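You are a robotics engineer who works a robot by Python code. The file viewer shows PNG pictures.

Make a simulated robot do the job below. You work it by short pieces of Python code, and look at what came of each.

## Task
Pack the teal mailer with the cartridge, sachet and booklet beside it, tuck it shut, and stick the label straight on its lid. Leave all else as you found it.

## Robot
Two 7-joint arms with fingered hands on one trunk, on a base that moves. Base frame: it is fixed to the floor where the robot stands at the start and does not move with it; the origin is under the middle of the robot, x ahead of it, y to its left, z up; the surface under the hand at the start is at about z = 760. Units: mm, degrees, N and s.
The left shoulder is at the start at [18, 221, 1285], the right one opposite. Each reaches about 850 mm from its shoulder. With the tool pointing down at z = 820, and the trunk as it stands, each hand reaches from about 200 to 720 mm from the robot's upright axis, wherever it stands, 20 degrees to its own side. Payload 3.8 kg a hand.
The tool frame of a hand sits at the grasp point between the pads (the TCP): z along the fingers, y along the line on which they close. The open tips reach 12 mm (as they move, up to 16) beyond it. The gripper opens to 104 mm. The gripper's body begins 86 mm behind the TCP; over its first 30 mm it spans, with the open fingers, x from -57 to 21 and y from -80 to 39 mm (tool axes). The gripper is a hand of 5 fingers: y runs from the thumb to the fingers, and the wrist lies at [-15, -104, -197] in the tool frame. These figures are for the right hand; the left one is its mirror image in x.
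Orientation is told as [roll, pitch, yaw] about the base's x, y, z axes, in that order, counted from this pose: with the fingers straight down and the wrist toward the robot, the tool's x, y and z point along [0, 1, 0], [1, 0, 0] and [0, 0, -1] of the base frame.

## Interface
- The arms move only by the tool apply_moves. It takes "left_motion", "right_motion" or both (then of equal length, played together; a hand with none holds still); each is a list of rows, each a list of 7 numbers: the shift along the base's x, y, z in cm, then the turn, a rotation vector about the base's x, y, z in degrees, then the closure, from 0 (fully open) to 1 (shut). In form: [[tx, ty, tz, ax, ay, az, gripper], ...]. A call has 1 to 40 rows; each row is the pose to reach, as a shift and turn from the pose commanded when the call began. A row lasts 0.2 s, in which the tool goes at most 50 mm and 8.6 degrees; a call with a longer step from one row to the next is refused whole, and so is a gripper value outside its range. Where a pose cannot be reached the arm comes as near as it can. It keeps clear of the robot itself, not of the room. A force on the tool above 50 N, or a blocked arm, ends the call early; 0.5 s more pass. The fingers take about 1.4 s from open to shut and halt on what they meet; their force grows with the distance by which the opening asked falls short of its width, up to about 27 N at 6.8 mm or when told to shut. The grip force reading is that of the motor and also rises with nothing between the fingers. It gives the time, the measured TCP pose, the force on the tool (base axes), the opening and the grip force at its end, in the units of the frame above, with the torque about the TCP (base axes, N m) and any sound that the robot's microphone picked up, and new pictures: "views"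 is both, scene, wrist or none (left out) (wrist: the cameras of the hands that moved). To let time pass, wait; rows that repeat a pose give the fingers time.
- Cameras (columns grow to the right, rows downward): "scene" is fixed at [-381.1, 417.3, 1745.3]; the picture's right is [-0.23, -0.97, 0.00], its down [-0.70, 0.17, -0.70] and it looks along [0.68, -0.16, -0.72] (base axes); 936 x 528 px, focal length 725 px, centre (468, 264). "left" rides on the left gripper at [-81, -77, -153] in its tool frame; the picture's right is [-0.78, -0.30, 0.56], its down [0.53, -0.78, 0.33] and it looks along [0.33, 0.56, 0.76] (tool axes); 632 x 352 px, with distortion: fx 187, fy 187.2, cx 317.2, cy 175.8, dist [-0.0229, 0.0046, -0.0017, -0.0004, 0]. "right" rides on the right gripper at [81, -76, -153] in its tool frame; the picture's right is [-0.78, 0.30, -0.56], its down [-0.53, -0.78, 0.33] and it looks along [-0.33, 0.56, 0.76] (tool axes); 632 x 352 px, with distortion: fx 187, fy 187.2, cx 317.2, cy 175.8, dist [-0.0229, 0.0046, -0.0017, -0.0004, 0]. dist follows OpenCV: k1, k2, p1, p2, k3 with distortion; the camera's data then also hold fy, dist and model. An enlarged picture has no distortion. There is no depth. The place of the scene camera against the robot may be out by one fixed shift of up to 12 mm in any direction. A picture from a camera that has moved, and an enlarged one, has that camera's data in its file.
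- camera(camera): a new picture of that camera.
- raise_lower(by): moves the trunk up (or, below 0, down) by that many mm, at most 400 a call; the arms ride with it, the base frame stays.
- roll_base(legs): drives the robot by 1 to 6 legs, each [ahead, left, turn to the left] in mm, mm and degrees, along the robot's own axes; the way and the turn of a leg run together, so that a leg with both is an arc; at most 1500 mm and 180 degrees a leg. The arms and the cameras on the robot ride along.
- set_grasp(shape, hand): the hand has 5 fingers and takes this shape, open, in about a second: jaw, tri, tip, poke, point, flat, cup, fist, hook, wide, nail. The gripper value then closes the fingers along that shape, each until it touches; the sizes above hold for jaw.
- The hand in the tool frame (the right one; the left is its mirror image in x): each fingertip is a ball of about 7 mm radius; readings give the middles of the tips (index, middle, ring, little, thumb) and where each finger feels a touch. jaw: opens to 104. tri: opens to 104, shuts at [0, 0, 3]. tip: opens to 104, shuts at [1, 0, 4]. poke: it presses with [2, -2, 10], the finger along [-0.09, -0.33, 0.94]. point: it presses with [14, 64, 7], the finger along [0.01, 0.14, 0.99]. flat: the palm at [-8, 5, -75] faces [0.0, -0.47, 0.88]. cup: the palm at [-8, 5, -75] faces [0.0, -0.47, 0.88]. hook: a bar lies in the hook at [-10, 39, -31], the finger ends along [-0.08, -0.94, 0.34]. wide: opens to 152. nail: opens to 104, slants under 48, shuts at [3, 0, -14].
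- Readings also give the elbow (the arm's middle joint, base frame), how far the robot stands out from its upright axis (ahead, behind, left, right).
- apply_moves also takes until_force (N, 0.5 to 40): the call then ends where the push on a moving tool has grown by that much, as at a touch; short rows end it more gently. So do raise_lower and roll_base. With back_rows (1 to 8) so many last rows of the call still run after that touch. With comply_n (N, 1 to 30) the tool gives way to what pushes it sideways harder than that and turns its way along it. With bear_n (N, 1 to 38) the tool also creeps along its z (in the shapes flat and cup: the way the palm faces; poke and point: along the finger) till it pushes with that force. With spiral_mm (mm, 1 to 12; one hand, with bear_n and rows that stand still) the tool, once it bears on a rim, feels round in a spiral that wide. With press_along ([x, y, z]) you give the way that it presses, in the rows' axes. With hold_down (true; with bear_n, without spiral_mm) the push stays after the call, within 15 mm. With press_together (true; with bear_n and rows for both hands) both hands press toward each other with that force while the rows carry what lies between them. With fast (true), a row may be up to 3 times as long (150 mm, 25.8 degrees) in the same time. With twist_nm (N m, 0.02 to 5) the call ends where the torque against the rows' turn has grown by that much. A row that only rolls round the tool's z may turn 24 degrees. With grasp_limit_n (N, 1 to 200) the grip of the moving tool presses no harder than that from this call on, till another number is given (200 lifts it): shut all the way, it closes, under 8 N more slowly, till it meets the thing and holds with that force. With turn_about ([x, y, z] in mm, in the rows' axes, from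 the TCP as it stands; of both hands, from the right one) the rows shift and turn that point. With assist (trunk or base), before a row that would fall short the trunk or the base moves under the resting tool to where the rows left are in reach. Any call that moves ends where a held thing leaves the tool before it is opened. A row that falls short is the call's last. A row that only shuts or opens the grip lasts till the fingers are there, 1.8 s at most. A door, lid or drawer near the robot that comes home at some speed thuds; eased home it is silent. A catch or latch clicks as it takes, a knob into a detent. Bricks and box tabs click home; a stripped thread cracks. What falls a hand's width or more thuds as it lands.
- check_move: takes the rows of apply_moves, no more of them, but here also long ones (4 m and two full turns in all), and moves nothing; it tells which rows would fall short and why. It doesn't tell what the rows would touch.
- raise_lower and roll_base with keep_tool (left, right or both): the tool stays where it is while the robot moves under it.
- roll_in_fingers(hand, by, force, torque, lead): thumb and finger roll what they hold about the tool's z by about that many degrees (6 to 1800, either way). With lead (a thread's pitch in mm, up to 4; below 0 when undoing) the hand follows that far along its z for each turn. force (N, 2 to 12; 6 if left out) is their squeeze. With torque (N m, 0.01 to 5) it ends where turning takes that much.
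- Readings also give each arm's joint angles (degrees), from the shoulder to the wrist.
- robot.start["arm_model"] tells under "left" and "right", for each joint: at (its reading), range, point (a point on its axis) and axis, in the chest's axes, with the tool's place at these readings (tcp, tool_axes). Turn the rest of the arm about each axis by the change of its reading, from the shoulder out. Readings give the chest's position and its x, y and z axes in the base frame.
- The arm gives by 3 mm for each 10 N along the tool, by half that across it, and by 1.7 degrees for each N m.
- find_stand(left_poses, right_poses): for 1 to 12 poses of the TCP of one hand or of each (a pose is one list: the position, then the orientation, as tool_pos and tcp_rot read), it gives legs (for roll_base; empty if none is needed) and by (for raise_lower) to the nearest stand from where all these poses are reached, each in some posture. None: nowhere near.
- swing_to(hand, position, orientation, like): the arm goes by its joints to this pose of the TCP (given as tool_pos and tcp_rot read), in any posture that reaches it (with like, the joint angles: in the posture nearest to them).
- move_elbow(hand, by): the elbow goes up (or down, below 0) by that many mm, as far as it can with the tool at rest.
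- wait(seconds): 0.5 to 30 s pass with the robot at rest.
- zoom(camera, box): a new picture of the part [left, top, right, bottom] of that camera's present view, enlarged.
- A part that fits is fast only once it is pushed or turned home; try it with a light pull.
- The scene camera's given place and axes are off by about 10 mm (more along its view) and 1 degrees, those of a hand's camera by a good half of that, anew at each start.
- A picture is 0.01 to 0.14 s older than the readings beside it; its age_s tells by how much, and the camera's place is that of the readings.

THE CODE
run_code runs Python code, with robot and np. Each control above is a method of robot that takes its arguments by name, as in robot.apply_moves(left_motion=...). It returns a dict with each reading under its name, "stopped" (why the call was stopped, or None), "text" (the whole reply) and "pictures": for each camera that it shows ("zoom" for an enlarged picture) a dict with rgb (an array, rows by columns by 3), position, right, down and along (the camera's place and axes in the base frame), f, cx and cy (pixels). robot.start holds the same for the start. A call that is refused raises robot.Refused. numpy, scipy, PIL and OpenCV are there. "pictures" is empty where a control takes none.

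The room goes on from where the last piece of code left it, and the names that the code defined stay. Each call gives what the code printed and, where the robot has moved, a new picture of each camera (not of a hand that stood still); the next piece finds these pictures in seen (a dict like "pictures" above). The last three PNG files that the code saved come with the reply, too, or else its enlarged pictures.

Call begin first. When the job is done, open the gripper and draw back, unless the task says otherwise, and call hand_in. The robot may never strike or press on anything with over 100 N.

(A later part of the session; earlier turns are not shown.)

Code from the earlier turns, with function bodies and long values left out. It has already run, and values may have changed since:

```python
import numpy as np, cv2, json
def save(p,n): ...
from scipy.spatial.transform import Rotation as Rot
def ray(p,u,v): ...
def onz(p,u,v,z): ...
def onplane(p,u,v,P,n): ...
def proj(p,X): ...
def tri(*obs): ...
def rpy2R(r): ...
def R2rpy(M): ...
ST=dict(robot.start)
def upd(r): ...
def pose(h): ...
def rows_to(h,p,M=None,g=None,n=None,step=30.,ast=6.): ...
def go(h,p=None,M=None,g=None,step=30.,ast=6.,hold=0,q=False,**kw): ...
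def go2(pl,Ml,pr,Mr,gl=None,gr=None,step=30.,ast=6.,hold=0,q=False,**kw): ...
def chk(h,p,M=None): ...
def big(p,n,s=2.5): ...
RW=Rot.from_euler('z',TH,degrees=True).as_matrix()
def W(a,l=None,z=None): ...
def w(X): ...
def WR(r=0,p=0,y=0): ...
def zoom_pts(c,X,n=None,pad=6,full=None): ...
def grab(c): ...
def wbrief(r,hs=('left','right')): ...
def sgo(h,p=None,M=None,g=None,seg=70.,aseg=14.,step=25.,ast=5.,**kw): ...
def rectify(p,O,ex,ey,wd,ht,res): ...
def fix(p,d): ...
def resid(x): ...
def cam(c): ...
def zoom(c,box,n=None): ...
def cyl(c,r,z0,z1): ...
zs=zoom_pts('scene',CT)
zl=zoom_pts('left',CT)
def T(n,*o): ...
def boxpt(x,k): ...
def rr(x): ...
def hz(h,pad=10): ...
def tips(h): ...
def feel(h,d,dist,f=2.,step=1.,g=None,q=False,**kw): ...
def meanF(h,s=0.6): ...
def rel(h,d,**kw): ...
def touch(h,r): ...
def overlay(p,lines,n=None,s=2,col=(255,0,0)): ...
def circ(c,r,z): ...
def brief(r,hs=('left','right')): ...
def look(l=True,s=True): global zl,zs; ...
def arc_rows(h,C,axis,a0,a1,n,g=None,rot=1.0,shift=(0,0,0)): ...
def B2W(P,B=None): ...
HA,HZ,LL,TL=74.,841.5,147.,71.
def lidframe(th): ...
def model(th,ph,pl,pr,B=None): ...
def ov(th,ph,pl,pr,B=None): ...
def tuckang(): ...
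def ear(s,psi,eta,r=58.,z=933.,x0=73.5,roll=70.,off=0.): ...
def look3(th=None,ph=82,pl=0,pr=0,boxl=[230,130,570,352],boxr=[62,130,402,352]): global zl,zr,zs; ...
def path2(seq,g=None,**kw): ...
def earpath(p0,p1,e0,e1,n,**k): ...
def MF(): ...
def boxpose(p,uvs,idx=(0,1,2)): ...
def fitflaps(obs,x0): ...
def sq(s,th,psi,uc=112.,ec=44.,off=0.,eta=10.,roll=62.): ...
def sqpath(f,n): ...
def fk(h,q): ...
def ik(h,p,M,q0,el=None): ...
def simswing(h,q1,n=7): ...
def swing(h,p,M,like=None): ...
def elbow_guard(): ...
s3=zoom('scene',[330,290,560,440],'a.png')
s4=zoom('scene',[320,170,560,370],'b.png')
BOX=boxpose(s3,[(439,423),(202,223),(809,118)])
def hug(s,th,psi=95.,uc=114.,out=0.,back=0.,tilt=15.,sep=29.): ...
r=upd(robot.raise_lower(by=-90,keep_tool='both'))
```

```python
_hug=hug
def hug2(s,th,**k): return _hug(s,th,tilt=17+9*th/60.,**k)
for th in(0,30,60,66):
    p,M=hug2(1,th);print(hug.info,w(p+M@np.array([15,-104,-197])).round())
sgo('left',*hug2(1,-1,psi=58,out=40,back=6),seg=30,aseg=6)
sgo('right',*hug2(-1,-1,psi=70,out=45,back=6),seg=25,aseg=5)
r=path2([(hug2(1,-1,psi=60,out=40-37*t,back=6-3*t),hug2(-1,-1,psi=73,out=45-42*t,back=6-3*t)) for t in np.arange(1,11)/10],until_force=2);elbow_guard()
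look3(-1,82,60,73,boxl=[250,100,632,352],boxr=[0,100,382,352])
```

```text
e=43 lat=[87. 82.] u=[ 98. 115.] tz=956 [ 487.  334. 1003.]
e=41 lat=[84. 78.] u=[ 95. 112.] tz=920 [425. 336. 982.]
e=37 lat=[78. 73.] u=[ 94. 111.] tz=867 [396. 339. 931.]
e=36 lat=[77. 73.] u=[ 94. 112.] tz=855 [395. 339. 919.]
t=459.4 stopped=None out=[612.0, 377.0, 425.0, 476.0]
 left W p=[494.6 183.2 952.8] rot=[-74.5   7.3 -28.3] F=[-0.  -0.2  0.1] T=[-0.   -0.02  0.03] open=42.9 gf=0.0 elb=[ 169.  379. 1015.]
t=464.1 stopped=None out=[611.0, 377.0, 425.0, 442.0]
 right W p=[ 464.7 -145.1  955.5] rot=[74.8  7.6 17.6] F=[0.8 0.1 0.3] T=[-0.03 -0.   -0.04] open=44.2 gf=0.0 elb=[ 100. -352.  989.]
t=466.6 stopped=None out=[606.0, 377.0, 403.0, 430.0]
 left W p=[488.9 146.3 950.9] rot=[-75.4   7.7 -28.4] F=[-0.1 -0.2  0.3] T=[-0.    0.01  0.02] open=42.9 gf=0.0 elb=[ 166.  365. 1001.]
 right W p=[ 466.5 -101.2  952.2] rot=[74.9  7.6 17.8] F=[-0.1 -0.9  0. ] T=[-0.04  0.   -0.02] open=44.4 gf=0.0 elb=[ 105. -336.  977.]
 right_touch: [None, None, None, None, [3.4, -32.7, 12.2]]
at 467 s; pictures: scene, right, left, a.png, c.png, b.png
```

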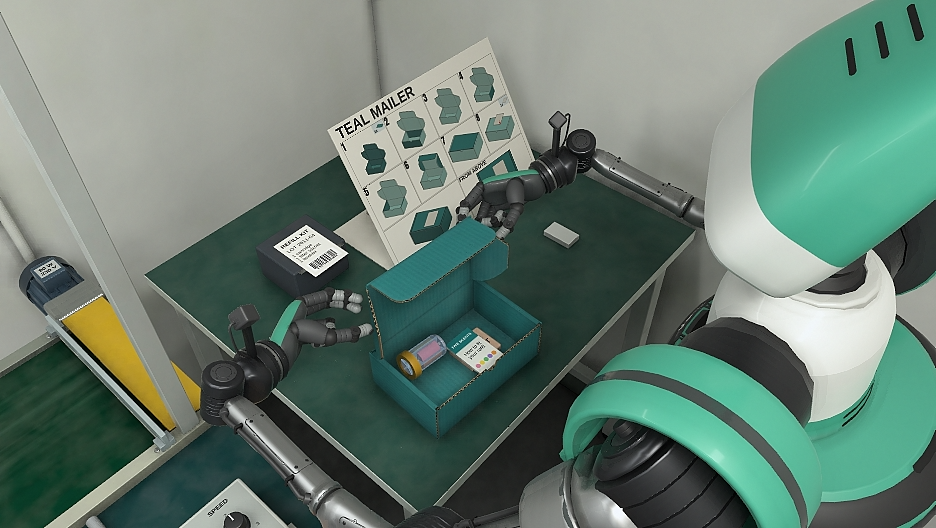

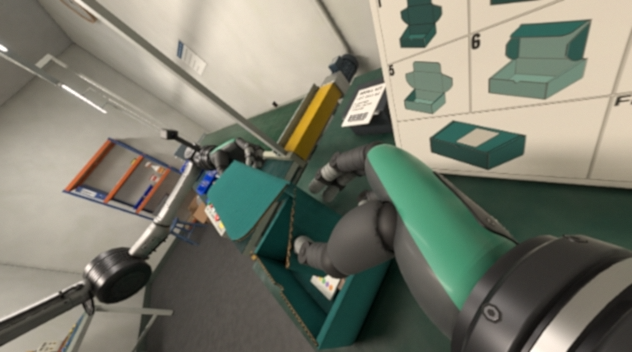

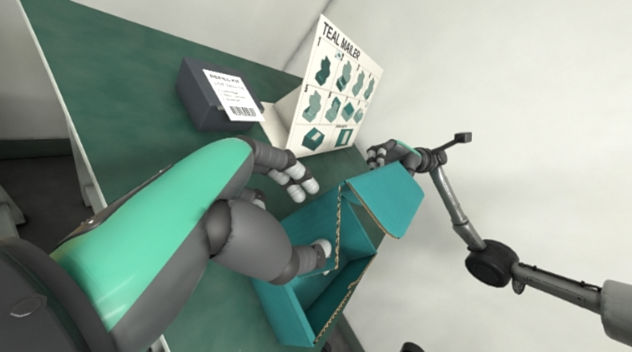

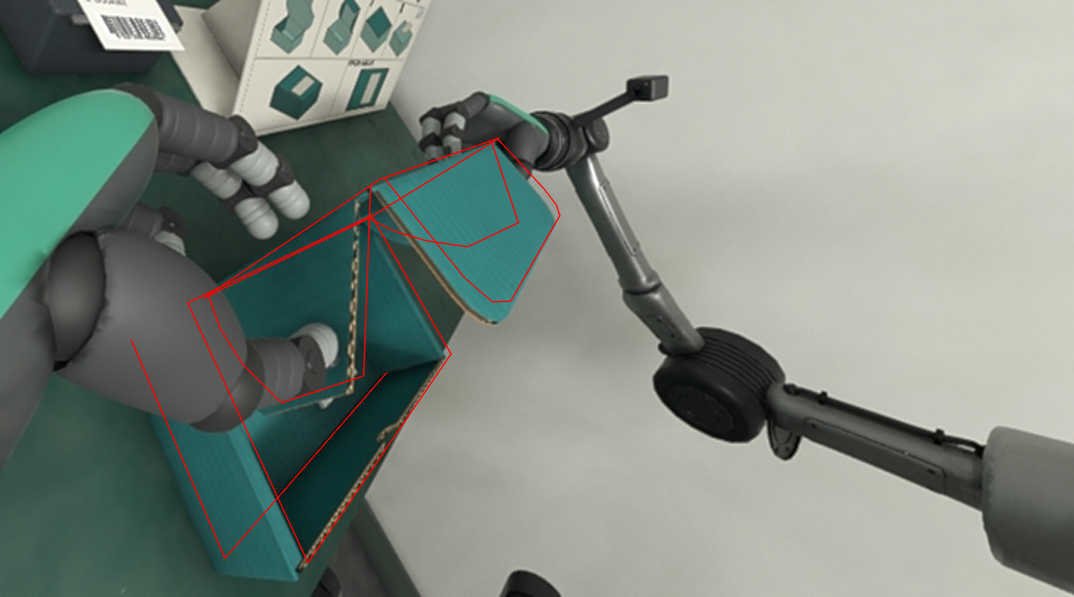

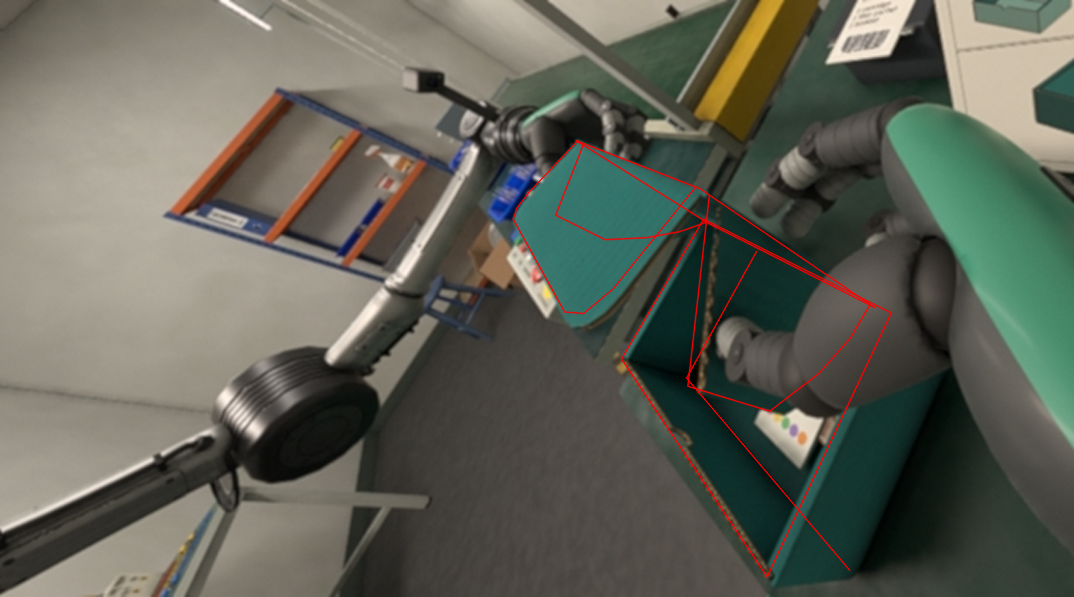

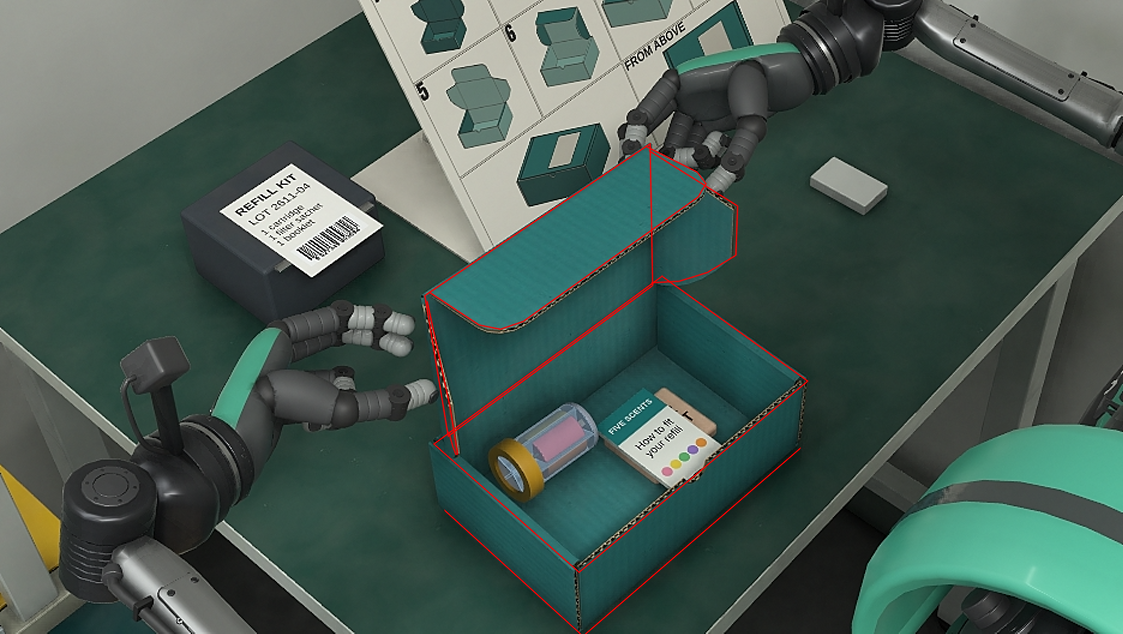

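```python
r=path2([(hug2(1,-1,psi=60+40*t,out=3-3*t,back=3,uc=116),hug2(-1,-1,psi=73+22*t,out=3-3*t,back=3,uc=116)) for t in np.arange(1,11)/10],until_force=6);MF();elbow_guard()
def close_to(t0,t1,pl=100,pr=95,**k):
    n=int(np.ceil(abs(t1-t0)/2))
    f=lambda th:116-6*max(th,0)/60
    r=path2([(hug2(1,th,psi=pl,uc=f(th)),hug2(-1,th,psi=pr,uc=f(th))) for th in np.linspace(t0,t1,n+1)[1:]],until_force=6,**k);MF();elbow_guard();return r
if not r['stopped']: r=close_to(-1,25)
look3(25,82,96,96,boxl=[230,120,560,352],boxr=[70,120,400,352])
```

```text
t=469.1 stopped=None out=[604.0, 377.0, 396.0, 425.0]
 left W p=[487.3 114.4 955.7] rot=[-74.8   7.7 -28.5] F=[-0.9  1.8  0.7] T=[-0.    0.03 -0.08] open=43.6 gf=0.1 elb=[162. 356. 998.]
 right W p=[467.6 -81.6 953.7] rot=[74.9  7.6 17.8] F=[-0.3 -1.3  0. ] T=[0.   0.   0.03] open=44.4 gf=0.0 elb=[ 107. -331.  977.]
 left_touch: [None, None, None, None, [-1.6, -27.1, 9.0]]
 right_touch: [None, None, None, None, [2.0, -26.6, 7.9]]
 mean F L [0.  1.2 0.6] R [-0.7 -1.6 -0.1]
t=472.9 stopped=None out=[553.0, 377.0, 412.0, 425.0]
 left W p=[436.8 115.7 935.4] rot=[-62.2 -12.8 -32. ] F=[1.6 2.7 1.6] T=[ 0.02 -0.   -0.03] open=45.4 gf=0.1 elb=[105. 371. 966.]
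 right W p=[420.3 -74.  936.8] rot=[ 62.4 -12.8  21.3] F=[-0.9 -2.1  0.1] T=[-0.04  0.    0.05] open=45.8 gf=0.1 elb=[  49. -331.  954.]
 left_touch: [[-8.8, 23.5, 5.6], [9.2, 24.0, 6.6], None, None, [-1.5, -26.7, 7.5]]
 right_touch: [[8.8, 23.3, 6.7], None, None, None, [2.0, -27.1, 7.9]]
 mean F L [1.5 1.7 1.8] R [-0.6 -1.4  0.3]
at 474 s; pictures: scene, right, left, a.png, c.png, b.png
```

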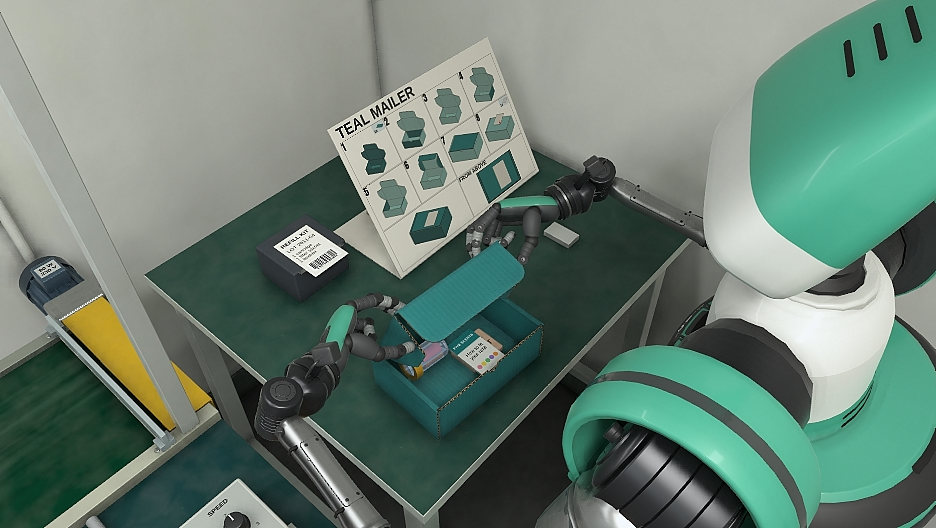

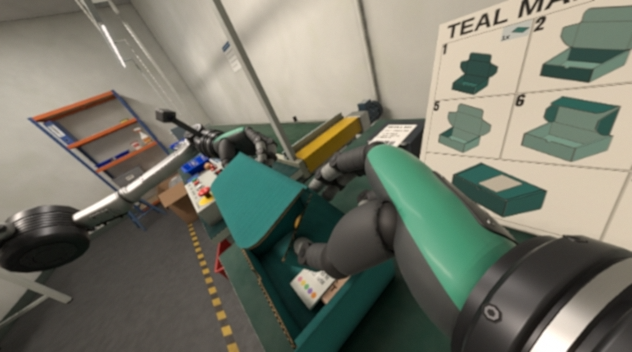

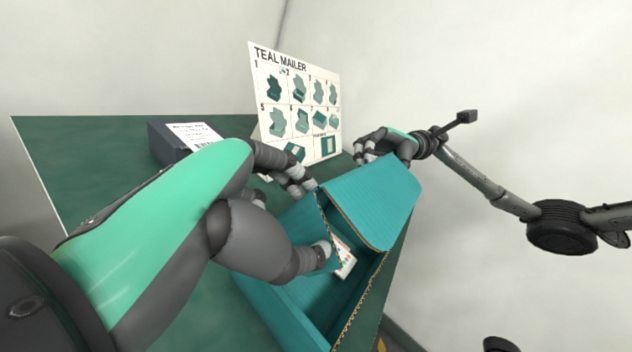

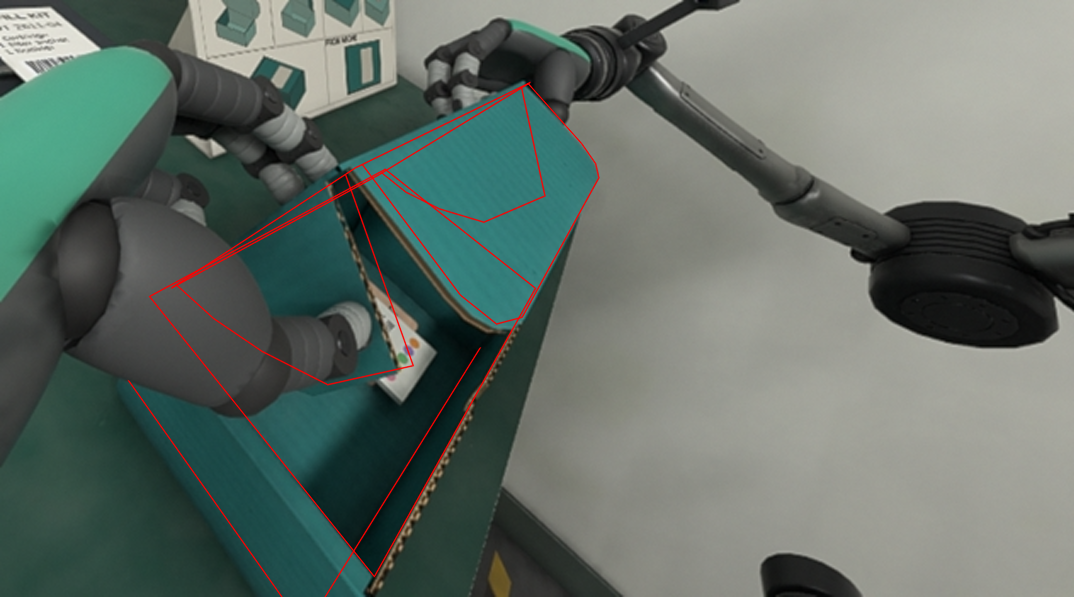

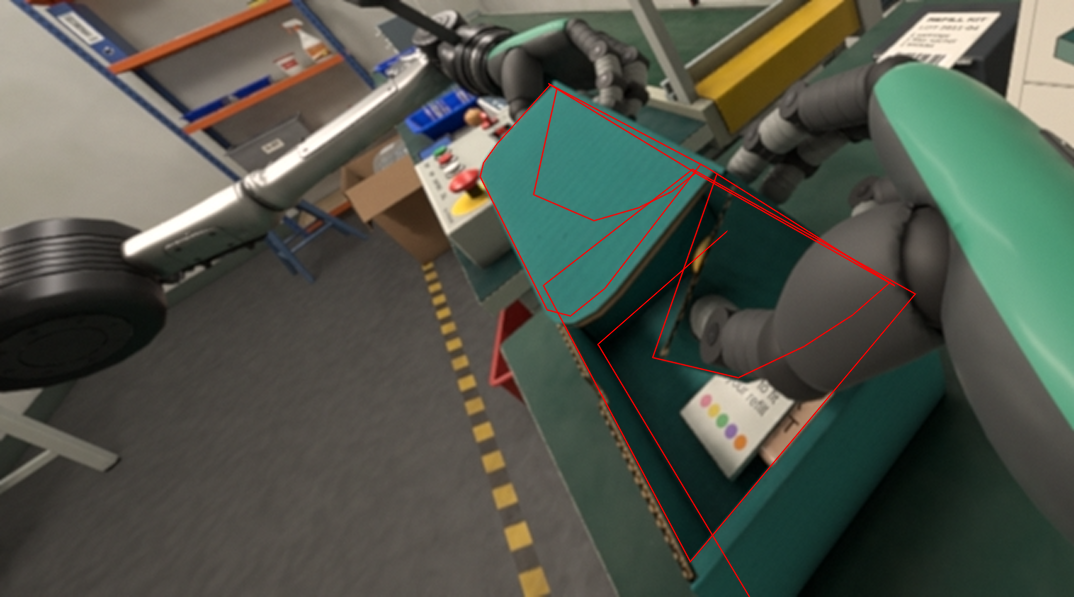

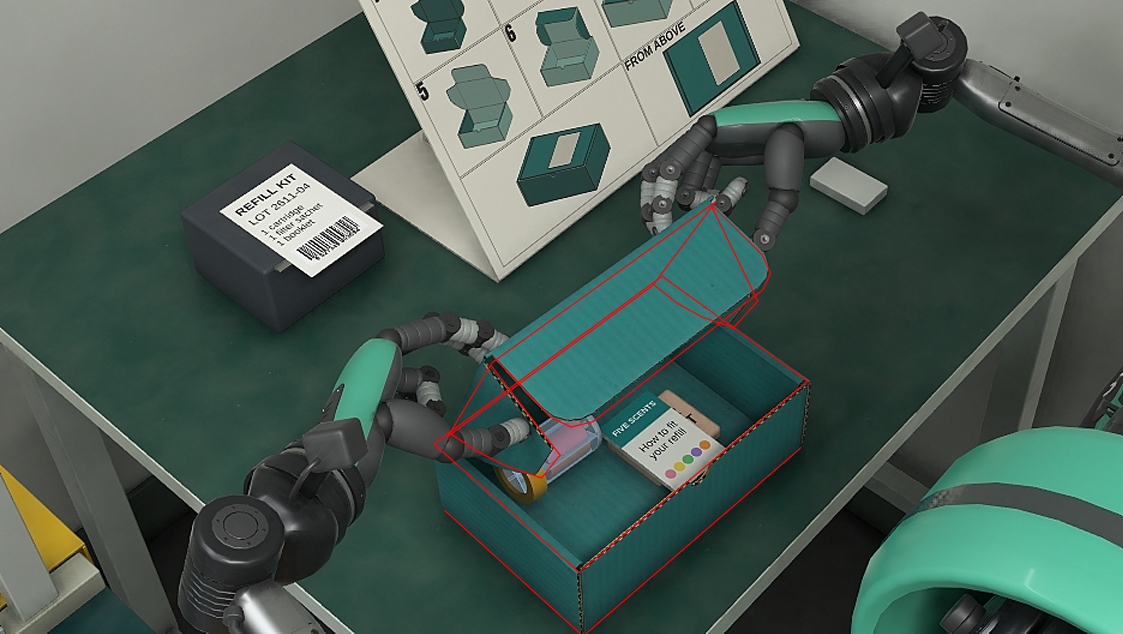

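```python
r=close_to(25,46)
look3(45,82,96,96,boxl=[230,120,560,352],boxr=[70,120,400,352])
```

```text
t=476.4 stopped=None out=[531.0, 377.0, 401.0, 408.0]
 left W p=[411.9 116.6 907.4] rot=[-51.3 -28.1 -40.1] F=[ 0.   1.7 -1.6] T=[ 0.02  0.01 -0.03] open=44.2 gf=0.1 elb=[ 77. 363. 951.]
 right W p=[392.4 -72.6 905.3] rot=[ 51.2 -28.1  29.6] F=[ 1.7 -1.7  2.9] T=[ 0.06 -0.06 -0.03] open=43.6 gf=0.1 elb=[  18. -318.  942.]
 left_touch: [None, None, None, None, [-1.4, -25.7, 8.5]]
 right_touch: [[8.8, 24.4, 7.0], [-7.6, 24.1, 6.9], None, None, [1.5, -25.7, 7.8]]
 mean F L [0.2 1.1 0.1] R [ 1.  -0.5  2.9]
at 477 s; pictures: scene, right, left, a.png, c.png, b.png
```

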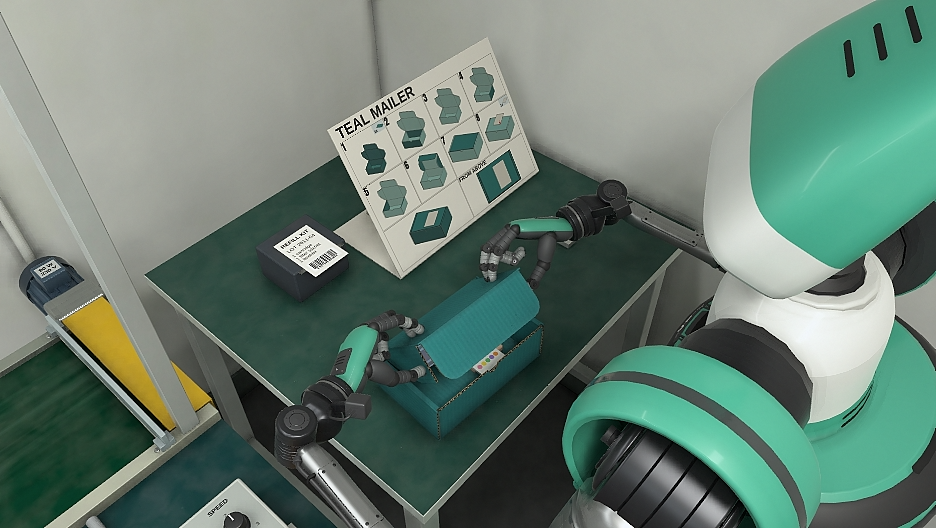

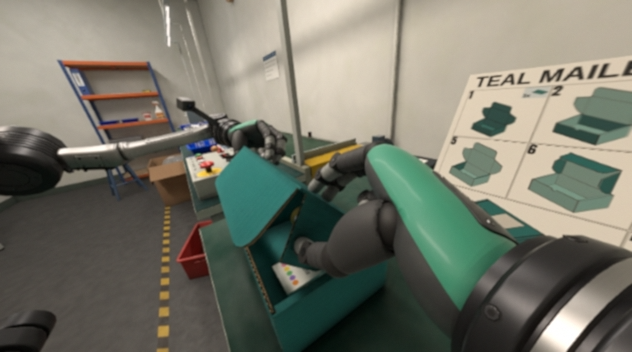

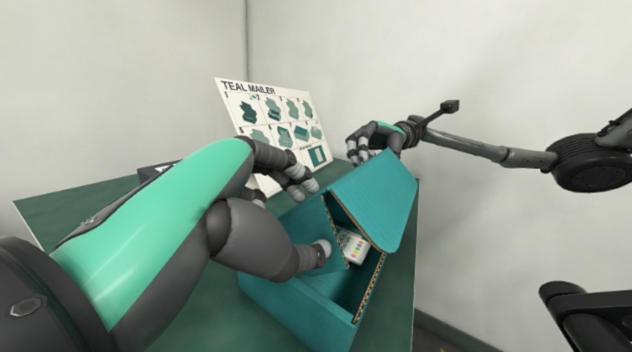

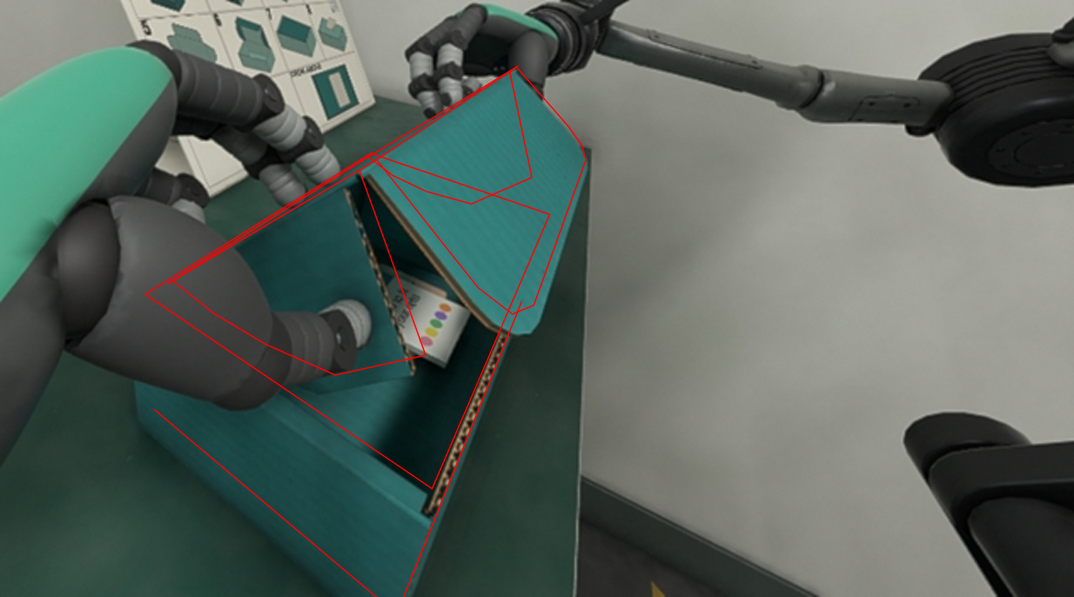

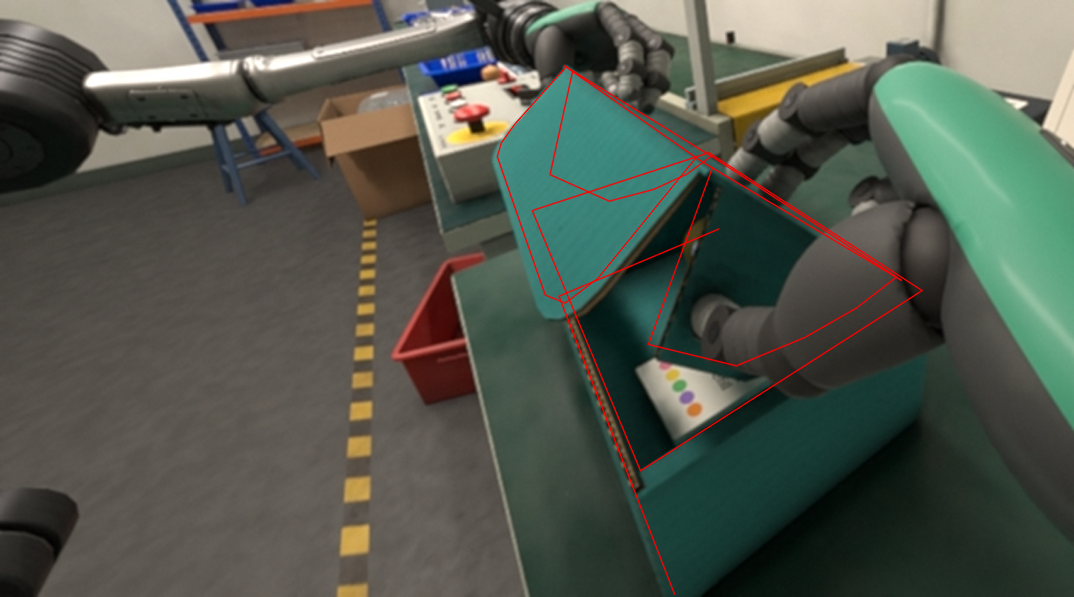

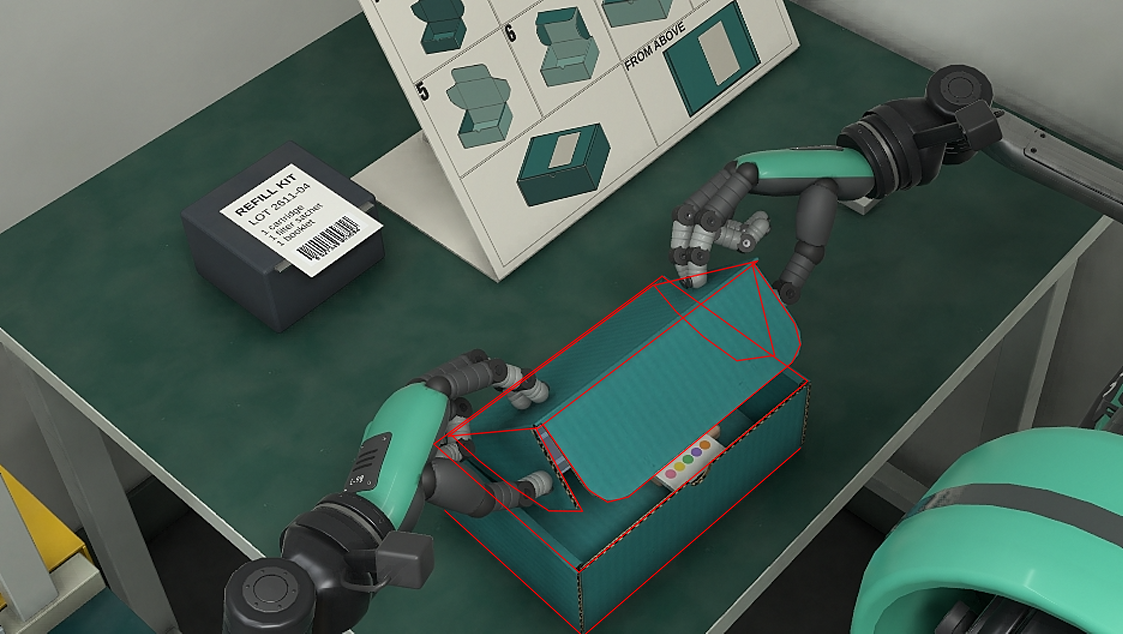

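```python
r=close_to(46,58)
look3(58,82,96,96,boxl=[230,120,560,352],boxr=[70,120,400,352])
```

```text
t=478.8 stopped=None out=[520.0, 377.0, 391.0, 393.0]
 left W p=[400.8 115.9 887.2] rot=[-43.5 -36.3 -47.3] F=[0.4 1.8 0.6] T=[-0.01 -0.01 -0.01] open=44.2 gf=0.0 elb=[ 70. 354. 947.]
 right W p=[384.4 -69.1 886. ] rot=[ 43.2 -36.4  36.6] F=[-0.9 -1.7  0.9] T=[ 0.02 -0.    0.03] open=42.9 gf=0.0 elb=[  12. -307.  937.]
 left_touch: [[-8.7, 24.8, 7.8], [8.8, 24.1, 7.2], None, None, [-1.8, -25.1, 7.8]]
 right_touch: [[8.3, 23.5, 8.0], None, None, None, [2.5, -25.5, 7.0]]
 mean F L [0.4 1.6 1.1] R [-1.  -1.3  0.4]
at 479 s; pictures: scene, right, left, a.png, c.png, b.png
```

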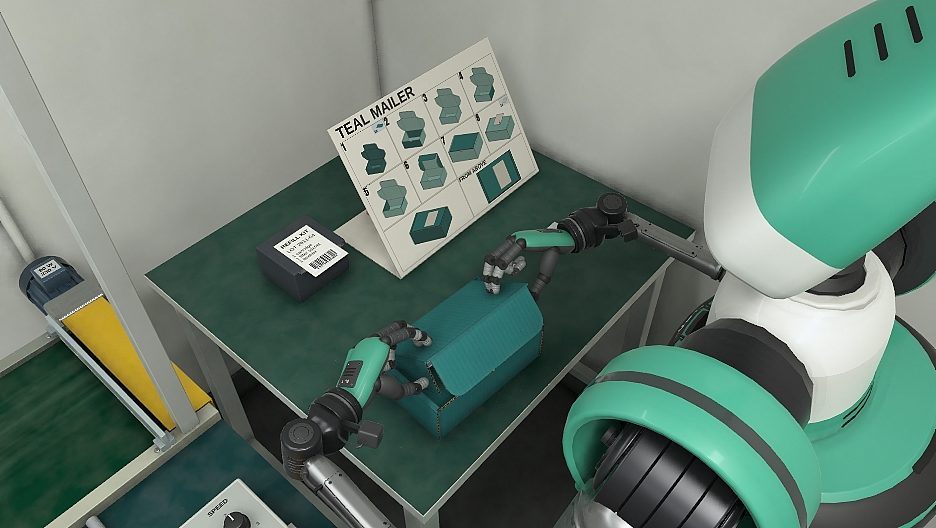

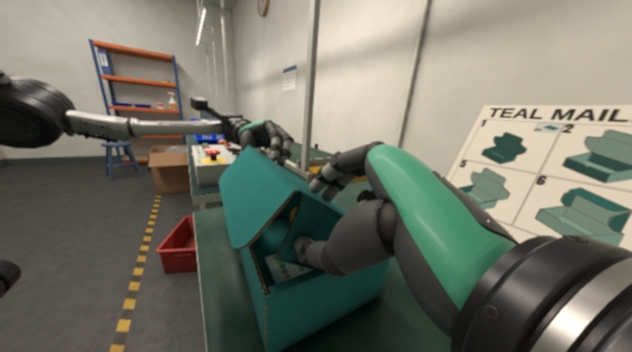

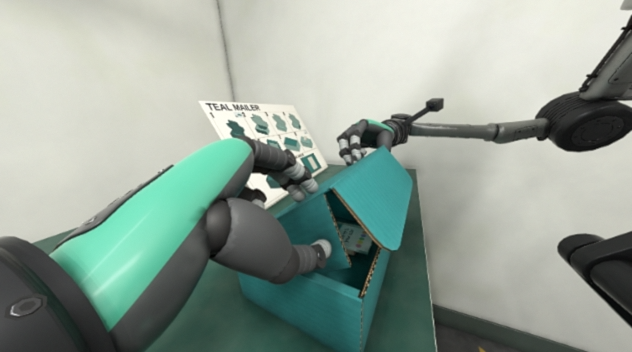

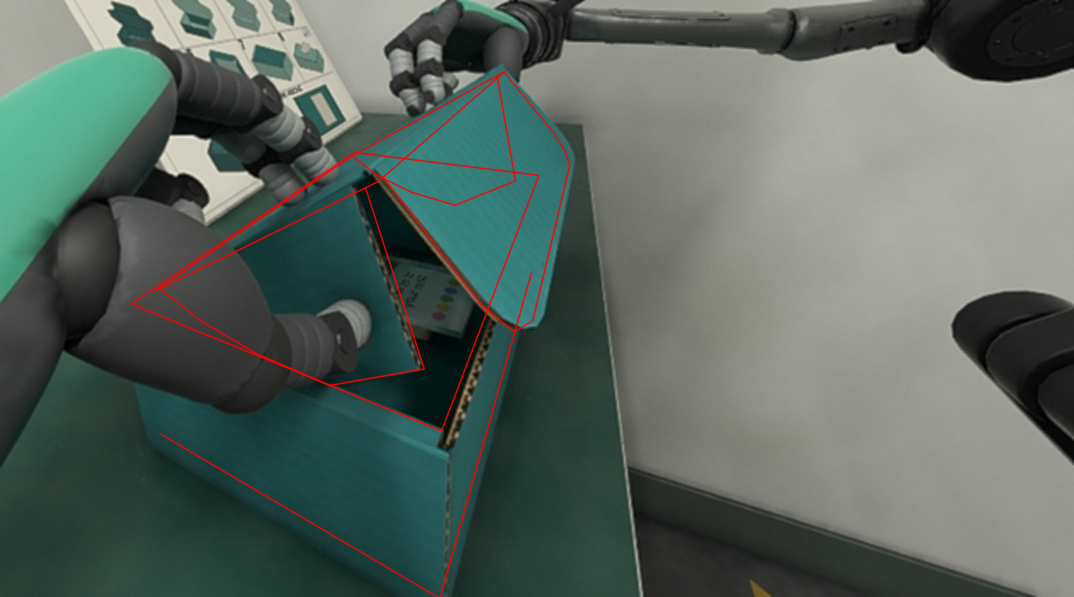

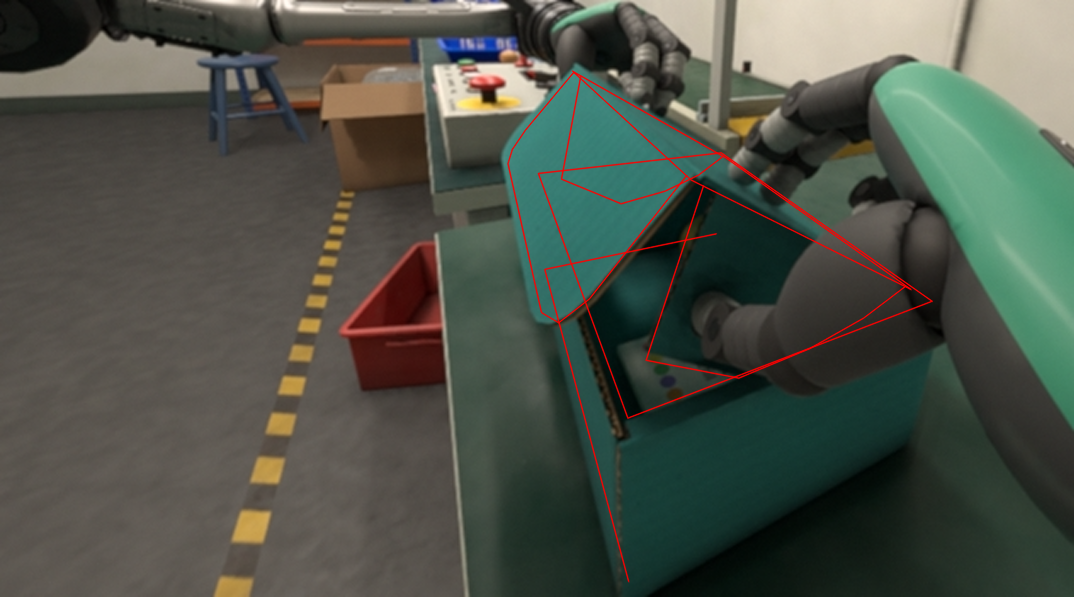

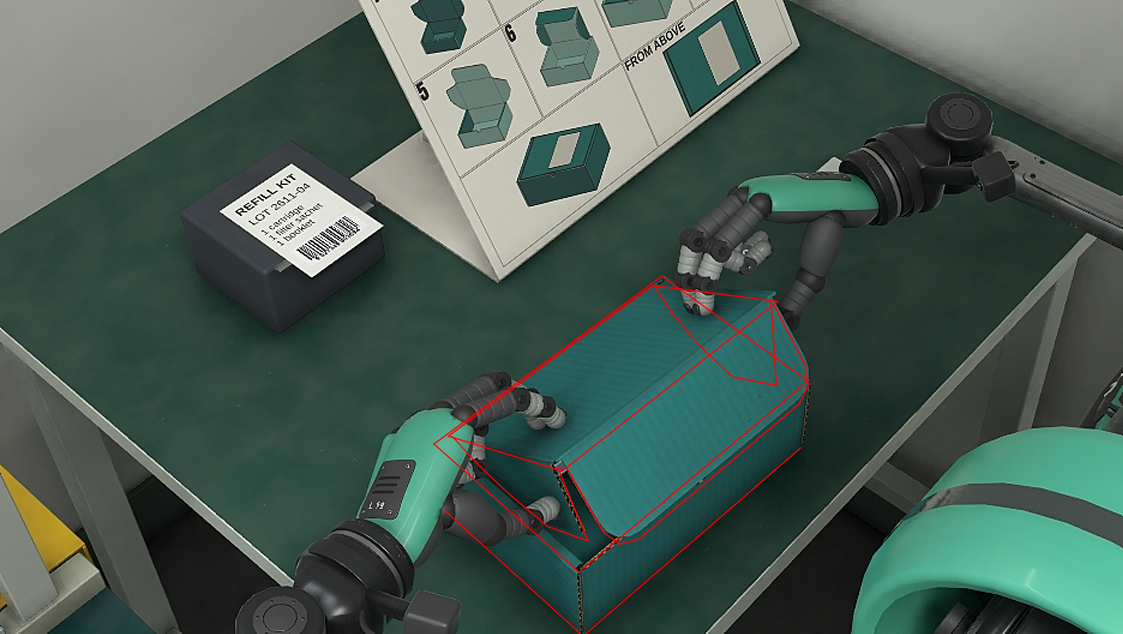

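```python
r=path2([(hug2(1,58,psi=100,uc=110.2,out=12*t),hug2(-1,58,psi=95,uc=110.2,out=9*t)) for t in np.arange(1,6)/5],until_force=5);MF()
rel('left',(3,6,6),step=4,q=True)
rel('left',(0,50,25),step=10);MF()
s3=zoom('scene',[330,290,560,440],'b.png');zr=zoom('right',[170,130,400,352]);overlay(zr,model(57,82,90,90),'c.png',1.7)
```

```text
t=481.0 stopped=None out=[520.0, 377.0, 393.0, 397.0]
 left W p=[402.9 128.1 887. ] rot=[-42.9 -36.6 -47.7] F=[ 0.6 -0.6  0.9] T=[ 0.01 -0.02 -0.01] open=44.6 gf=0.1 elb=[ 72. 357. 950.]
 right W p=[382.7 -77.4 886.5] rot=[ 43.2 -36.3  37.1] F=[-0.1 -0.7 -0.3] T=[-0.   -0.04  0.  ] open=43.9 gf=0.0 elb=[  12. -310.  940.]
 left_touch: [[-8.8, 23.9, 6.9], [9.1, 24.9, 7.0], None, None, None]
 right_touch: [None, None, None, None, [1.6, -24.9, 9.3]]
 mean F L [ 0.7 -1.1  1.5] R [ 0.  -0.2 -0.2]
t=484.5 stopped=None out=[524.0, 377.0, 424.0, 397.0]
 left W p=[407.2 183.3 917. ] rot=[-42.9 -36.6 -47.7] F=[ 0.3  0.9 -0.6] T=[ 0.02 -0.04 -0.02] open=43.9 gf=0.2 elb=[ 76. 380. 962.]
 right_touch: [[9.0, 24.2, 7.7], [-8.7, 23.9, 7.0], None, None, None]
 mean F L [-0.1  0.2 -0.3] R [ 0.6 -0.2  1.4]
at 485 s; pictures: scene, right, left, b.png, c.png
```

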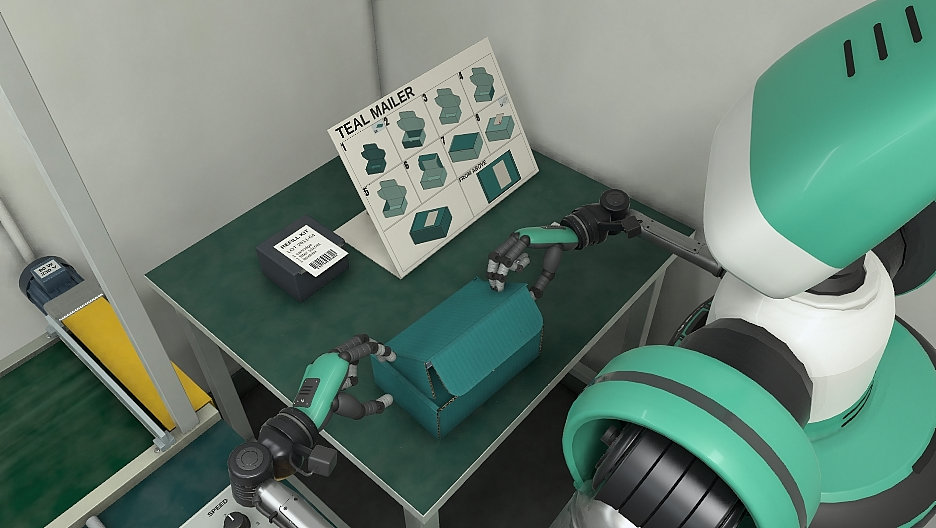

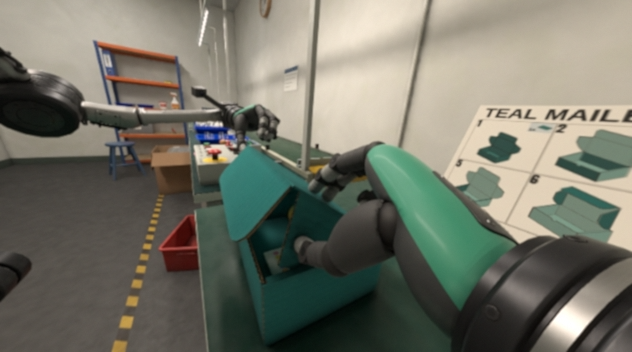

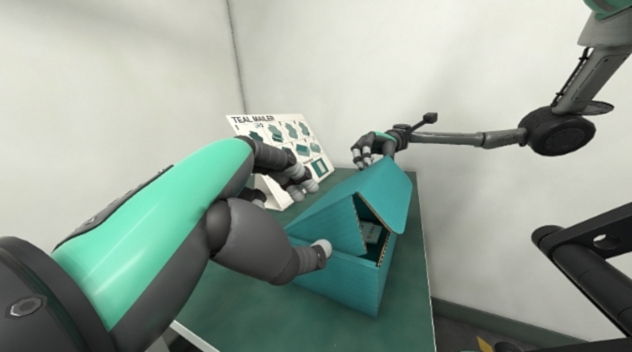

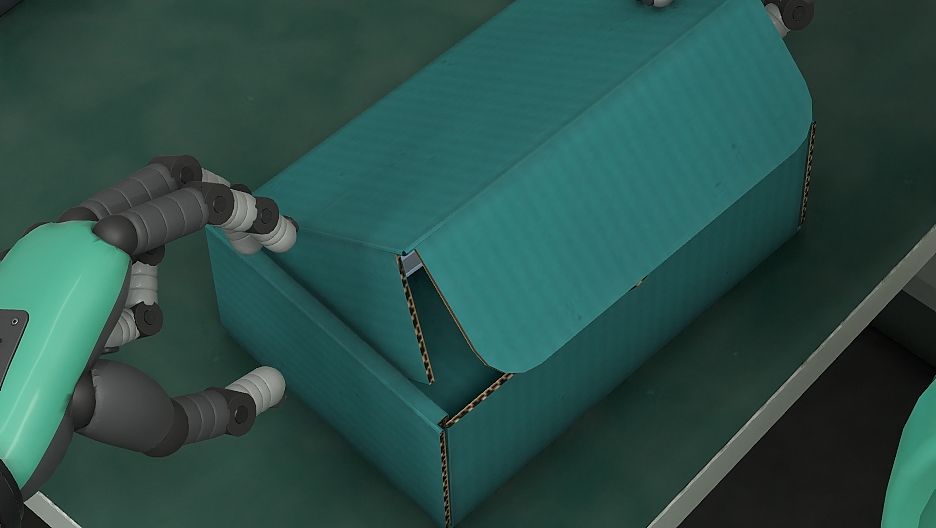

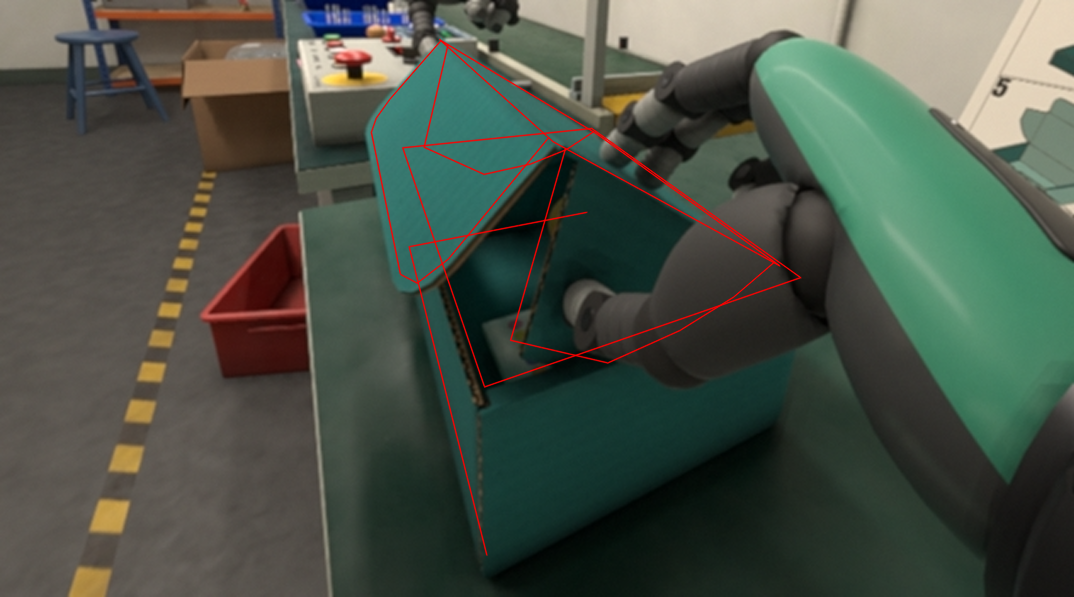

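```python
BOX=boxpose(s3,[(442,428),(205,226),(815,122)]);print(BOX)
def grip(th,ph,uf=64.,r=44.,lat=72.,tilt=40.,fo=0.,to=0.,out=0.):
    H,u,n=lidframe(th);f=np.radians(ph);v=u*np.cos(f)+n*np.sin(f);no=u*np.sin(f)-n*np.cos(f)
    Pf=H+uf*u-(9.5+fo)*n;Pt=H+LL*u+r*v+(9.5+to)*no
    tl=np.radians(tilt);Y=np.array([0,1.,0]);mid=Pf.copy()
    for it in range(3):
        y=mid-Pt;sep=np.linalg.norm(y);y/=sep;dn=np.cross(y,Y);dn*=-np.sign(dn[2])
        z=-Y*np.cos(tl)+dn*np.sin(tl);x=np.cross(y,z)
        mid=Pf-9*np.cos(tl)*dn
    P=(mid+Pt)/2+Y*lat-3.2*z-out*z
    Bm=Rot.from_euler('z',BOX['yaw'],degrees=True).as_matrix()
    return W(B2W(P)),RW@Bm@np.stack([x,y,z],1),float((117.5-sep)/103)
q=np.array(ST['left_joint angles'])
for a in[dict(th=57,ph=82,fo=3,to=3),dict(th=57,ph=82),dict(th=57,ph=114),dict(th=67,ph=108)]:
    p,M,g=grip(**a);q,e,eb=ik('left',p,M,q);print(a,w(p).round(),R2rpy(RW.T@M).round(),round(g,2),q.round(),e.round(1),'wrist',w(p+M@np.array([15,-104,-197])).round())
p,M,g=grip(57,82,fo=4,to=4,out=70)
go('left',g=0,hold=2)
sgo('left',p,M,seg=30,aseg=8)
p,M,g=grip(57,82,fo=4,to=4)
r=go('left',p,M,step=5,until_force=2);print(tips('left'))
def look4(th,ph):
    global zl,zr,zs
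    zl=zoom('left',[230,130,520,352]);zr=zoom('right',[170,130,400,352]);zs=zoom('scene',[320,250,570,450])
    m=[] if th is None else model(th,ph,90,90)[:2]
    overlay(zl,m,'a.png',1.7);overlay(zr,m,'c.png',1.7);overlay(zs,m,'b.png',1.1)
look4(57,82)
```

```text
res 0.3
{'a': 411.1, 'l': 23.8, 'yaw': -5.5}
{'th': 57, 'ph': 82, 'fo': 3, 'to': 3} [388. 101. 897.] [-50.   1.  -5.] 0.03 [ -3.   6.   1. 120.  50. -72.  17.] 0.0 wrist [ 303.  270. 1015.]
{'th': 57, 'ph': 82} [389. 101. 895.] [-50.   2.  -6.] 0.06 [ -3.   6.   1. 119.  50. -72.  17.] 0.0 wrist [ 304.  270. 1013.]
{'th': 57, 'ph': 114} [398. 100. 887.] [-50.  -7.  -6.] 0.26 [ -6.   5.   2. 118.  54. -63.   5.] 0.0 wrist [296. 271. 988.]
{'th': 67, 'ph': 108} [389. 101. 871.] [-50. -16.  -6.] 0.22 [-11.   4.   3. 116.  62. -55. -10.] 0.0 wrist [273. 273. 953.]
t=487.4 stopped=None out=[524.0, 377.0, 424.0, 397.0]
 left W p=[407.3 183.1 916.9] rot=[-42.9 -36.6 -47.7] F=[-0.6 -0.1  0.1] T=[0.03 0.01 0.04] open=102.3 gf=0.1 elb=[ 76. 380. 962.]
 right_touch: [[9.0, 24.0, 8.7], [-8.7, 24.4, 7.4], None, None, None]
t=493.4 stopped=None out=[511.0, 377.0, 486.0, 397.0]
 left W p=[394.8 154.8 941.9] rot=[-50.    1.3  -5.4] F=[ 0.   0.  -0.1] T=[-0.01 -0.03  0.03] open=102.4 gf=0.1 elb=[  6. 435. 982.]
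 right_touch: [[9.7, 23.1, 6.9], [-9.3, 24.1, 7.2], None, None, None]
t=496.8 stopped=None out=[505.0, 377.0, 455.0, 397.0]
 left W p=[387.4 100.8 898.7] rot=[-50.1   1.2  -5.5] F=[-0.3 -0.   0.3] T=[-0.    0.01 -0.02] open=102.4 gf=0.1 elb=[  5. 404. 964.]
 right_touch: [[8.0, 24.4, 7.0], [-8.2, 22.2, 6.8], None, None, None]
[[443.3  87.  902.4]
 [446.7  98.1 887.5]
 [386.6 159.5 914.7]
 [386.3 172.2 911.4]
 [327.5 105.  899.2]]
at 497 s; pictures: scene, right, left, a.png, c.png, b.png
```

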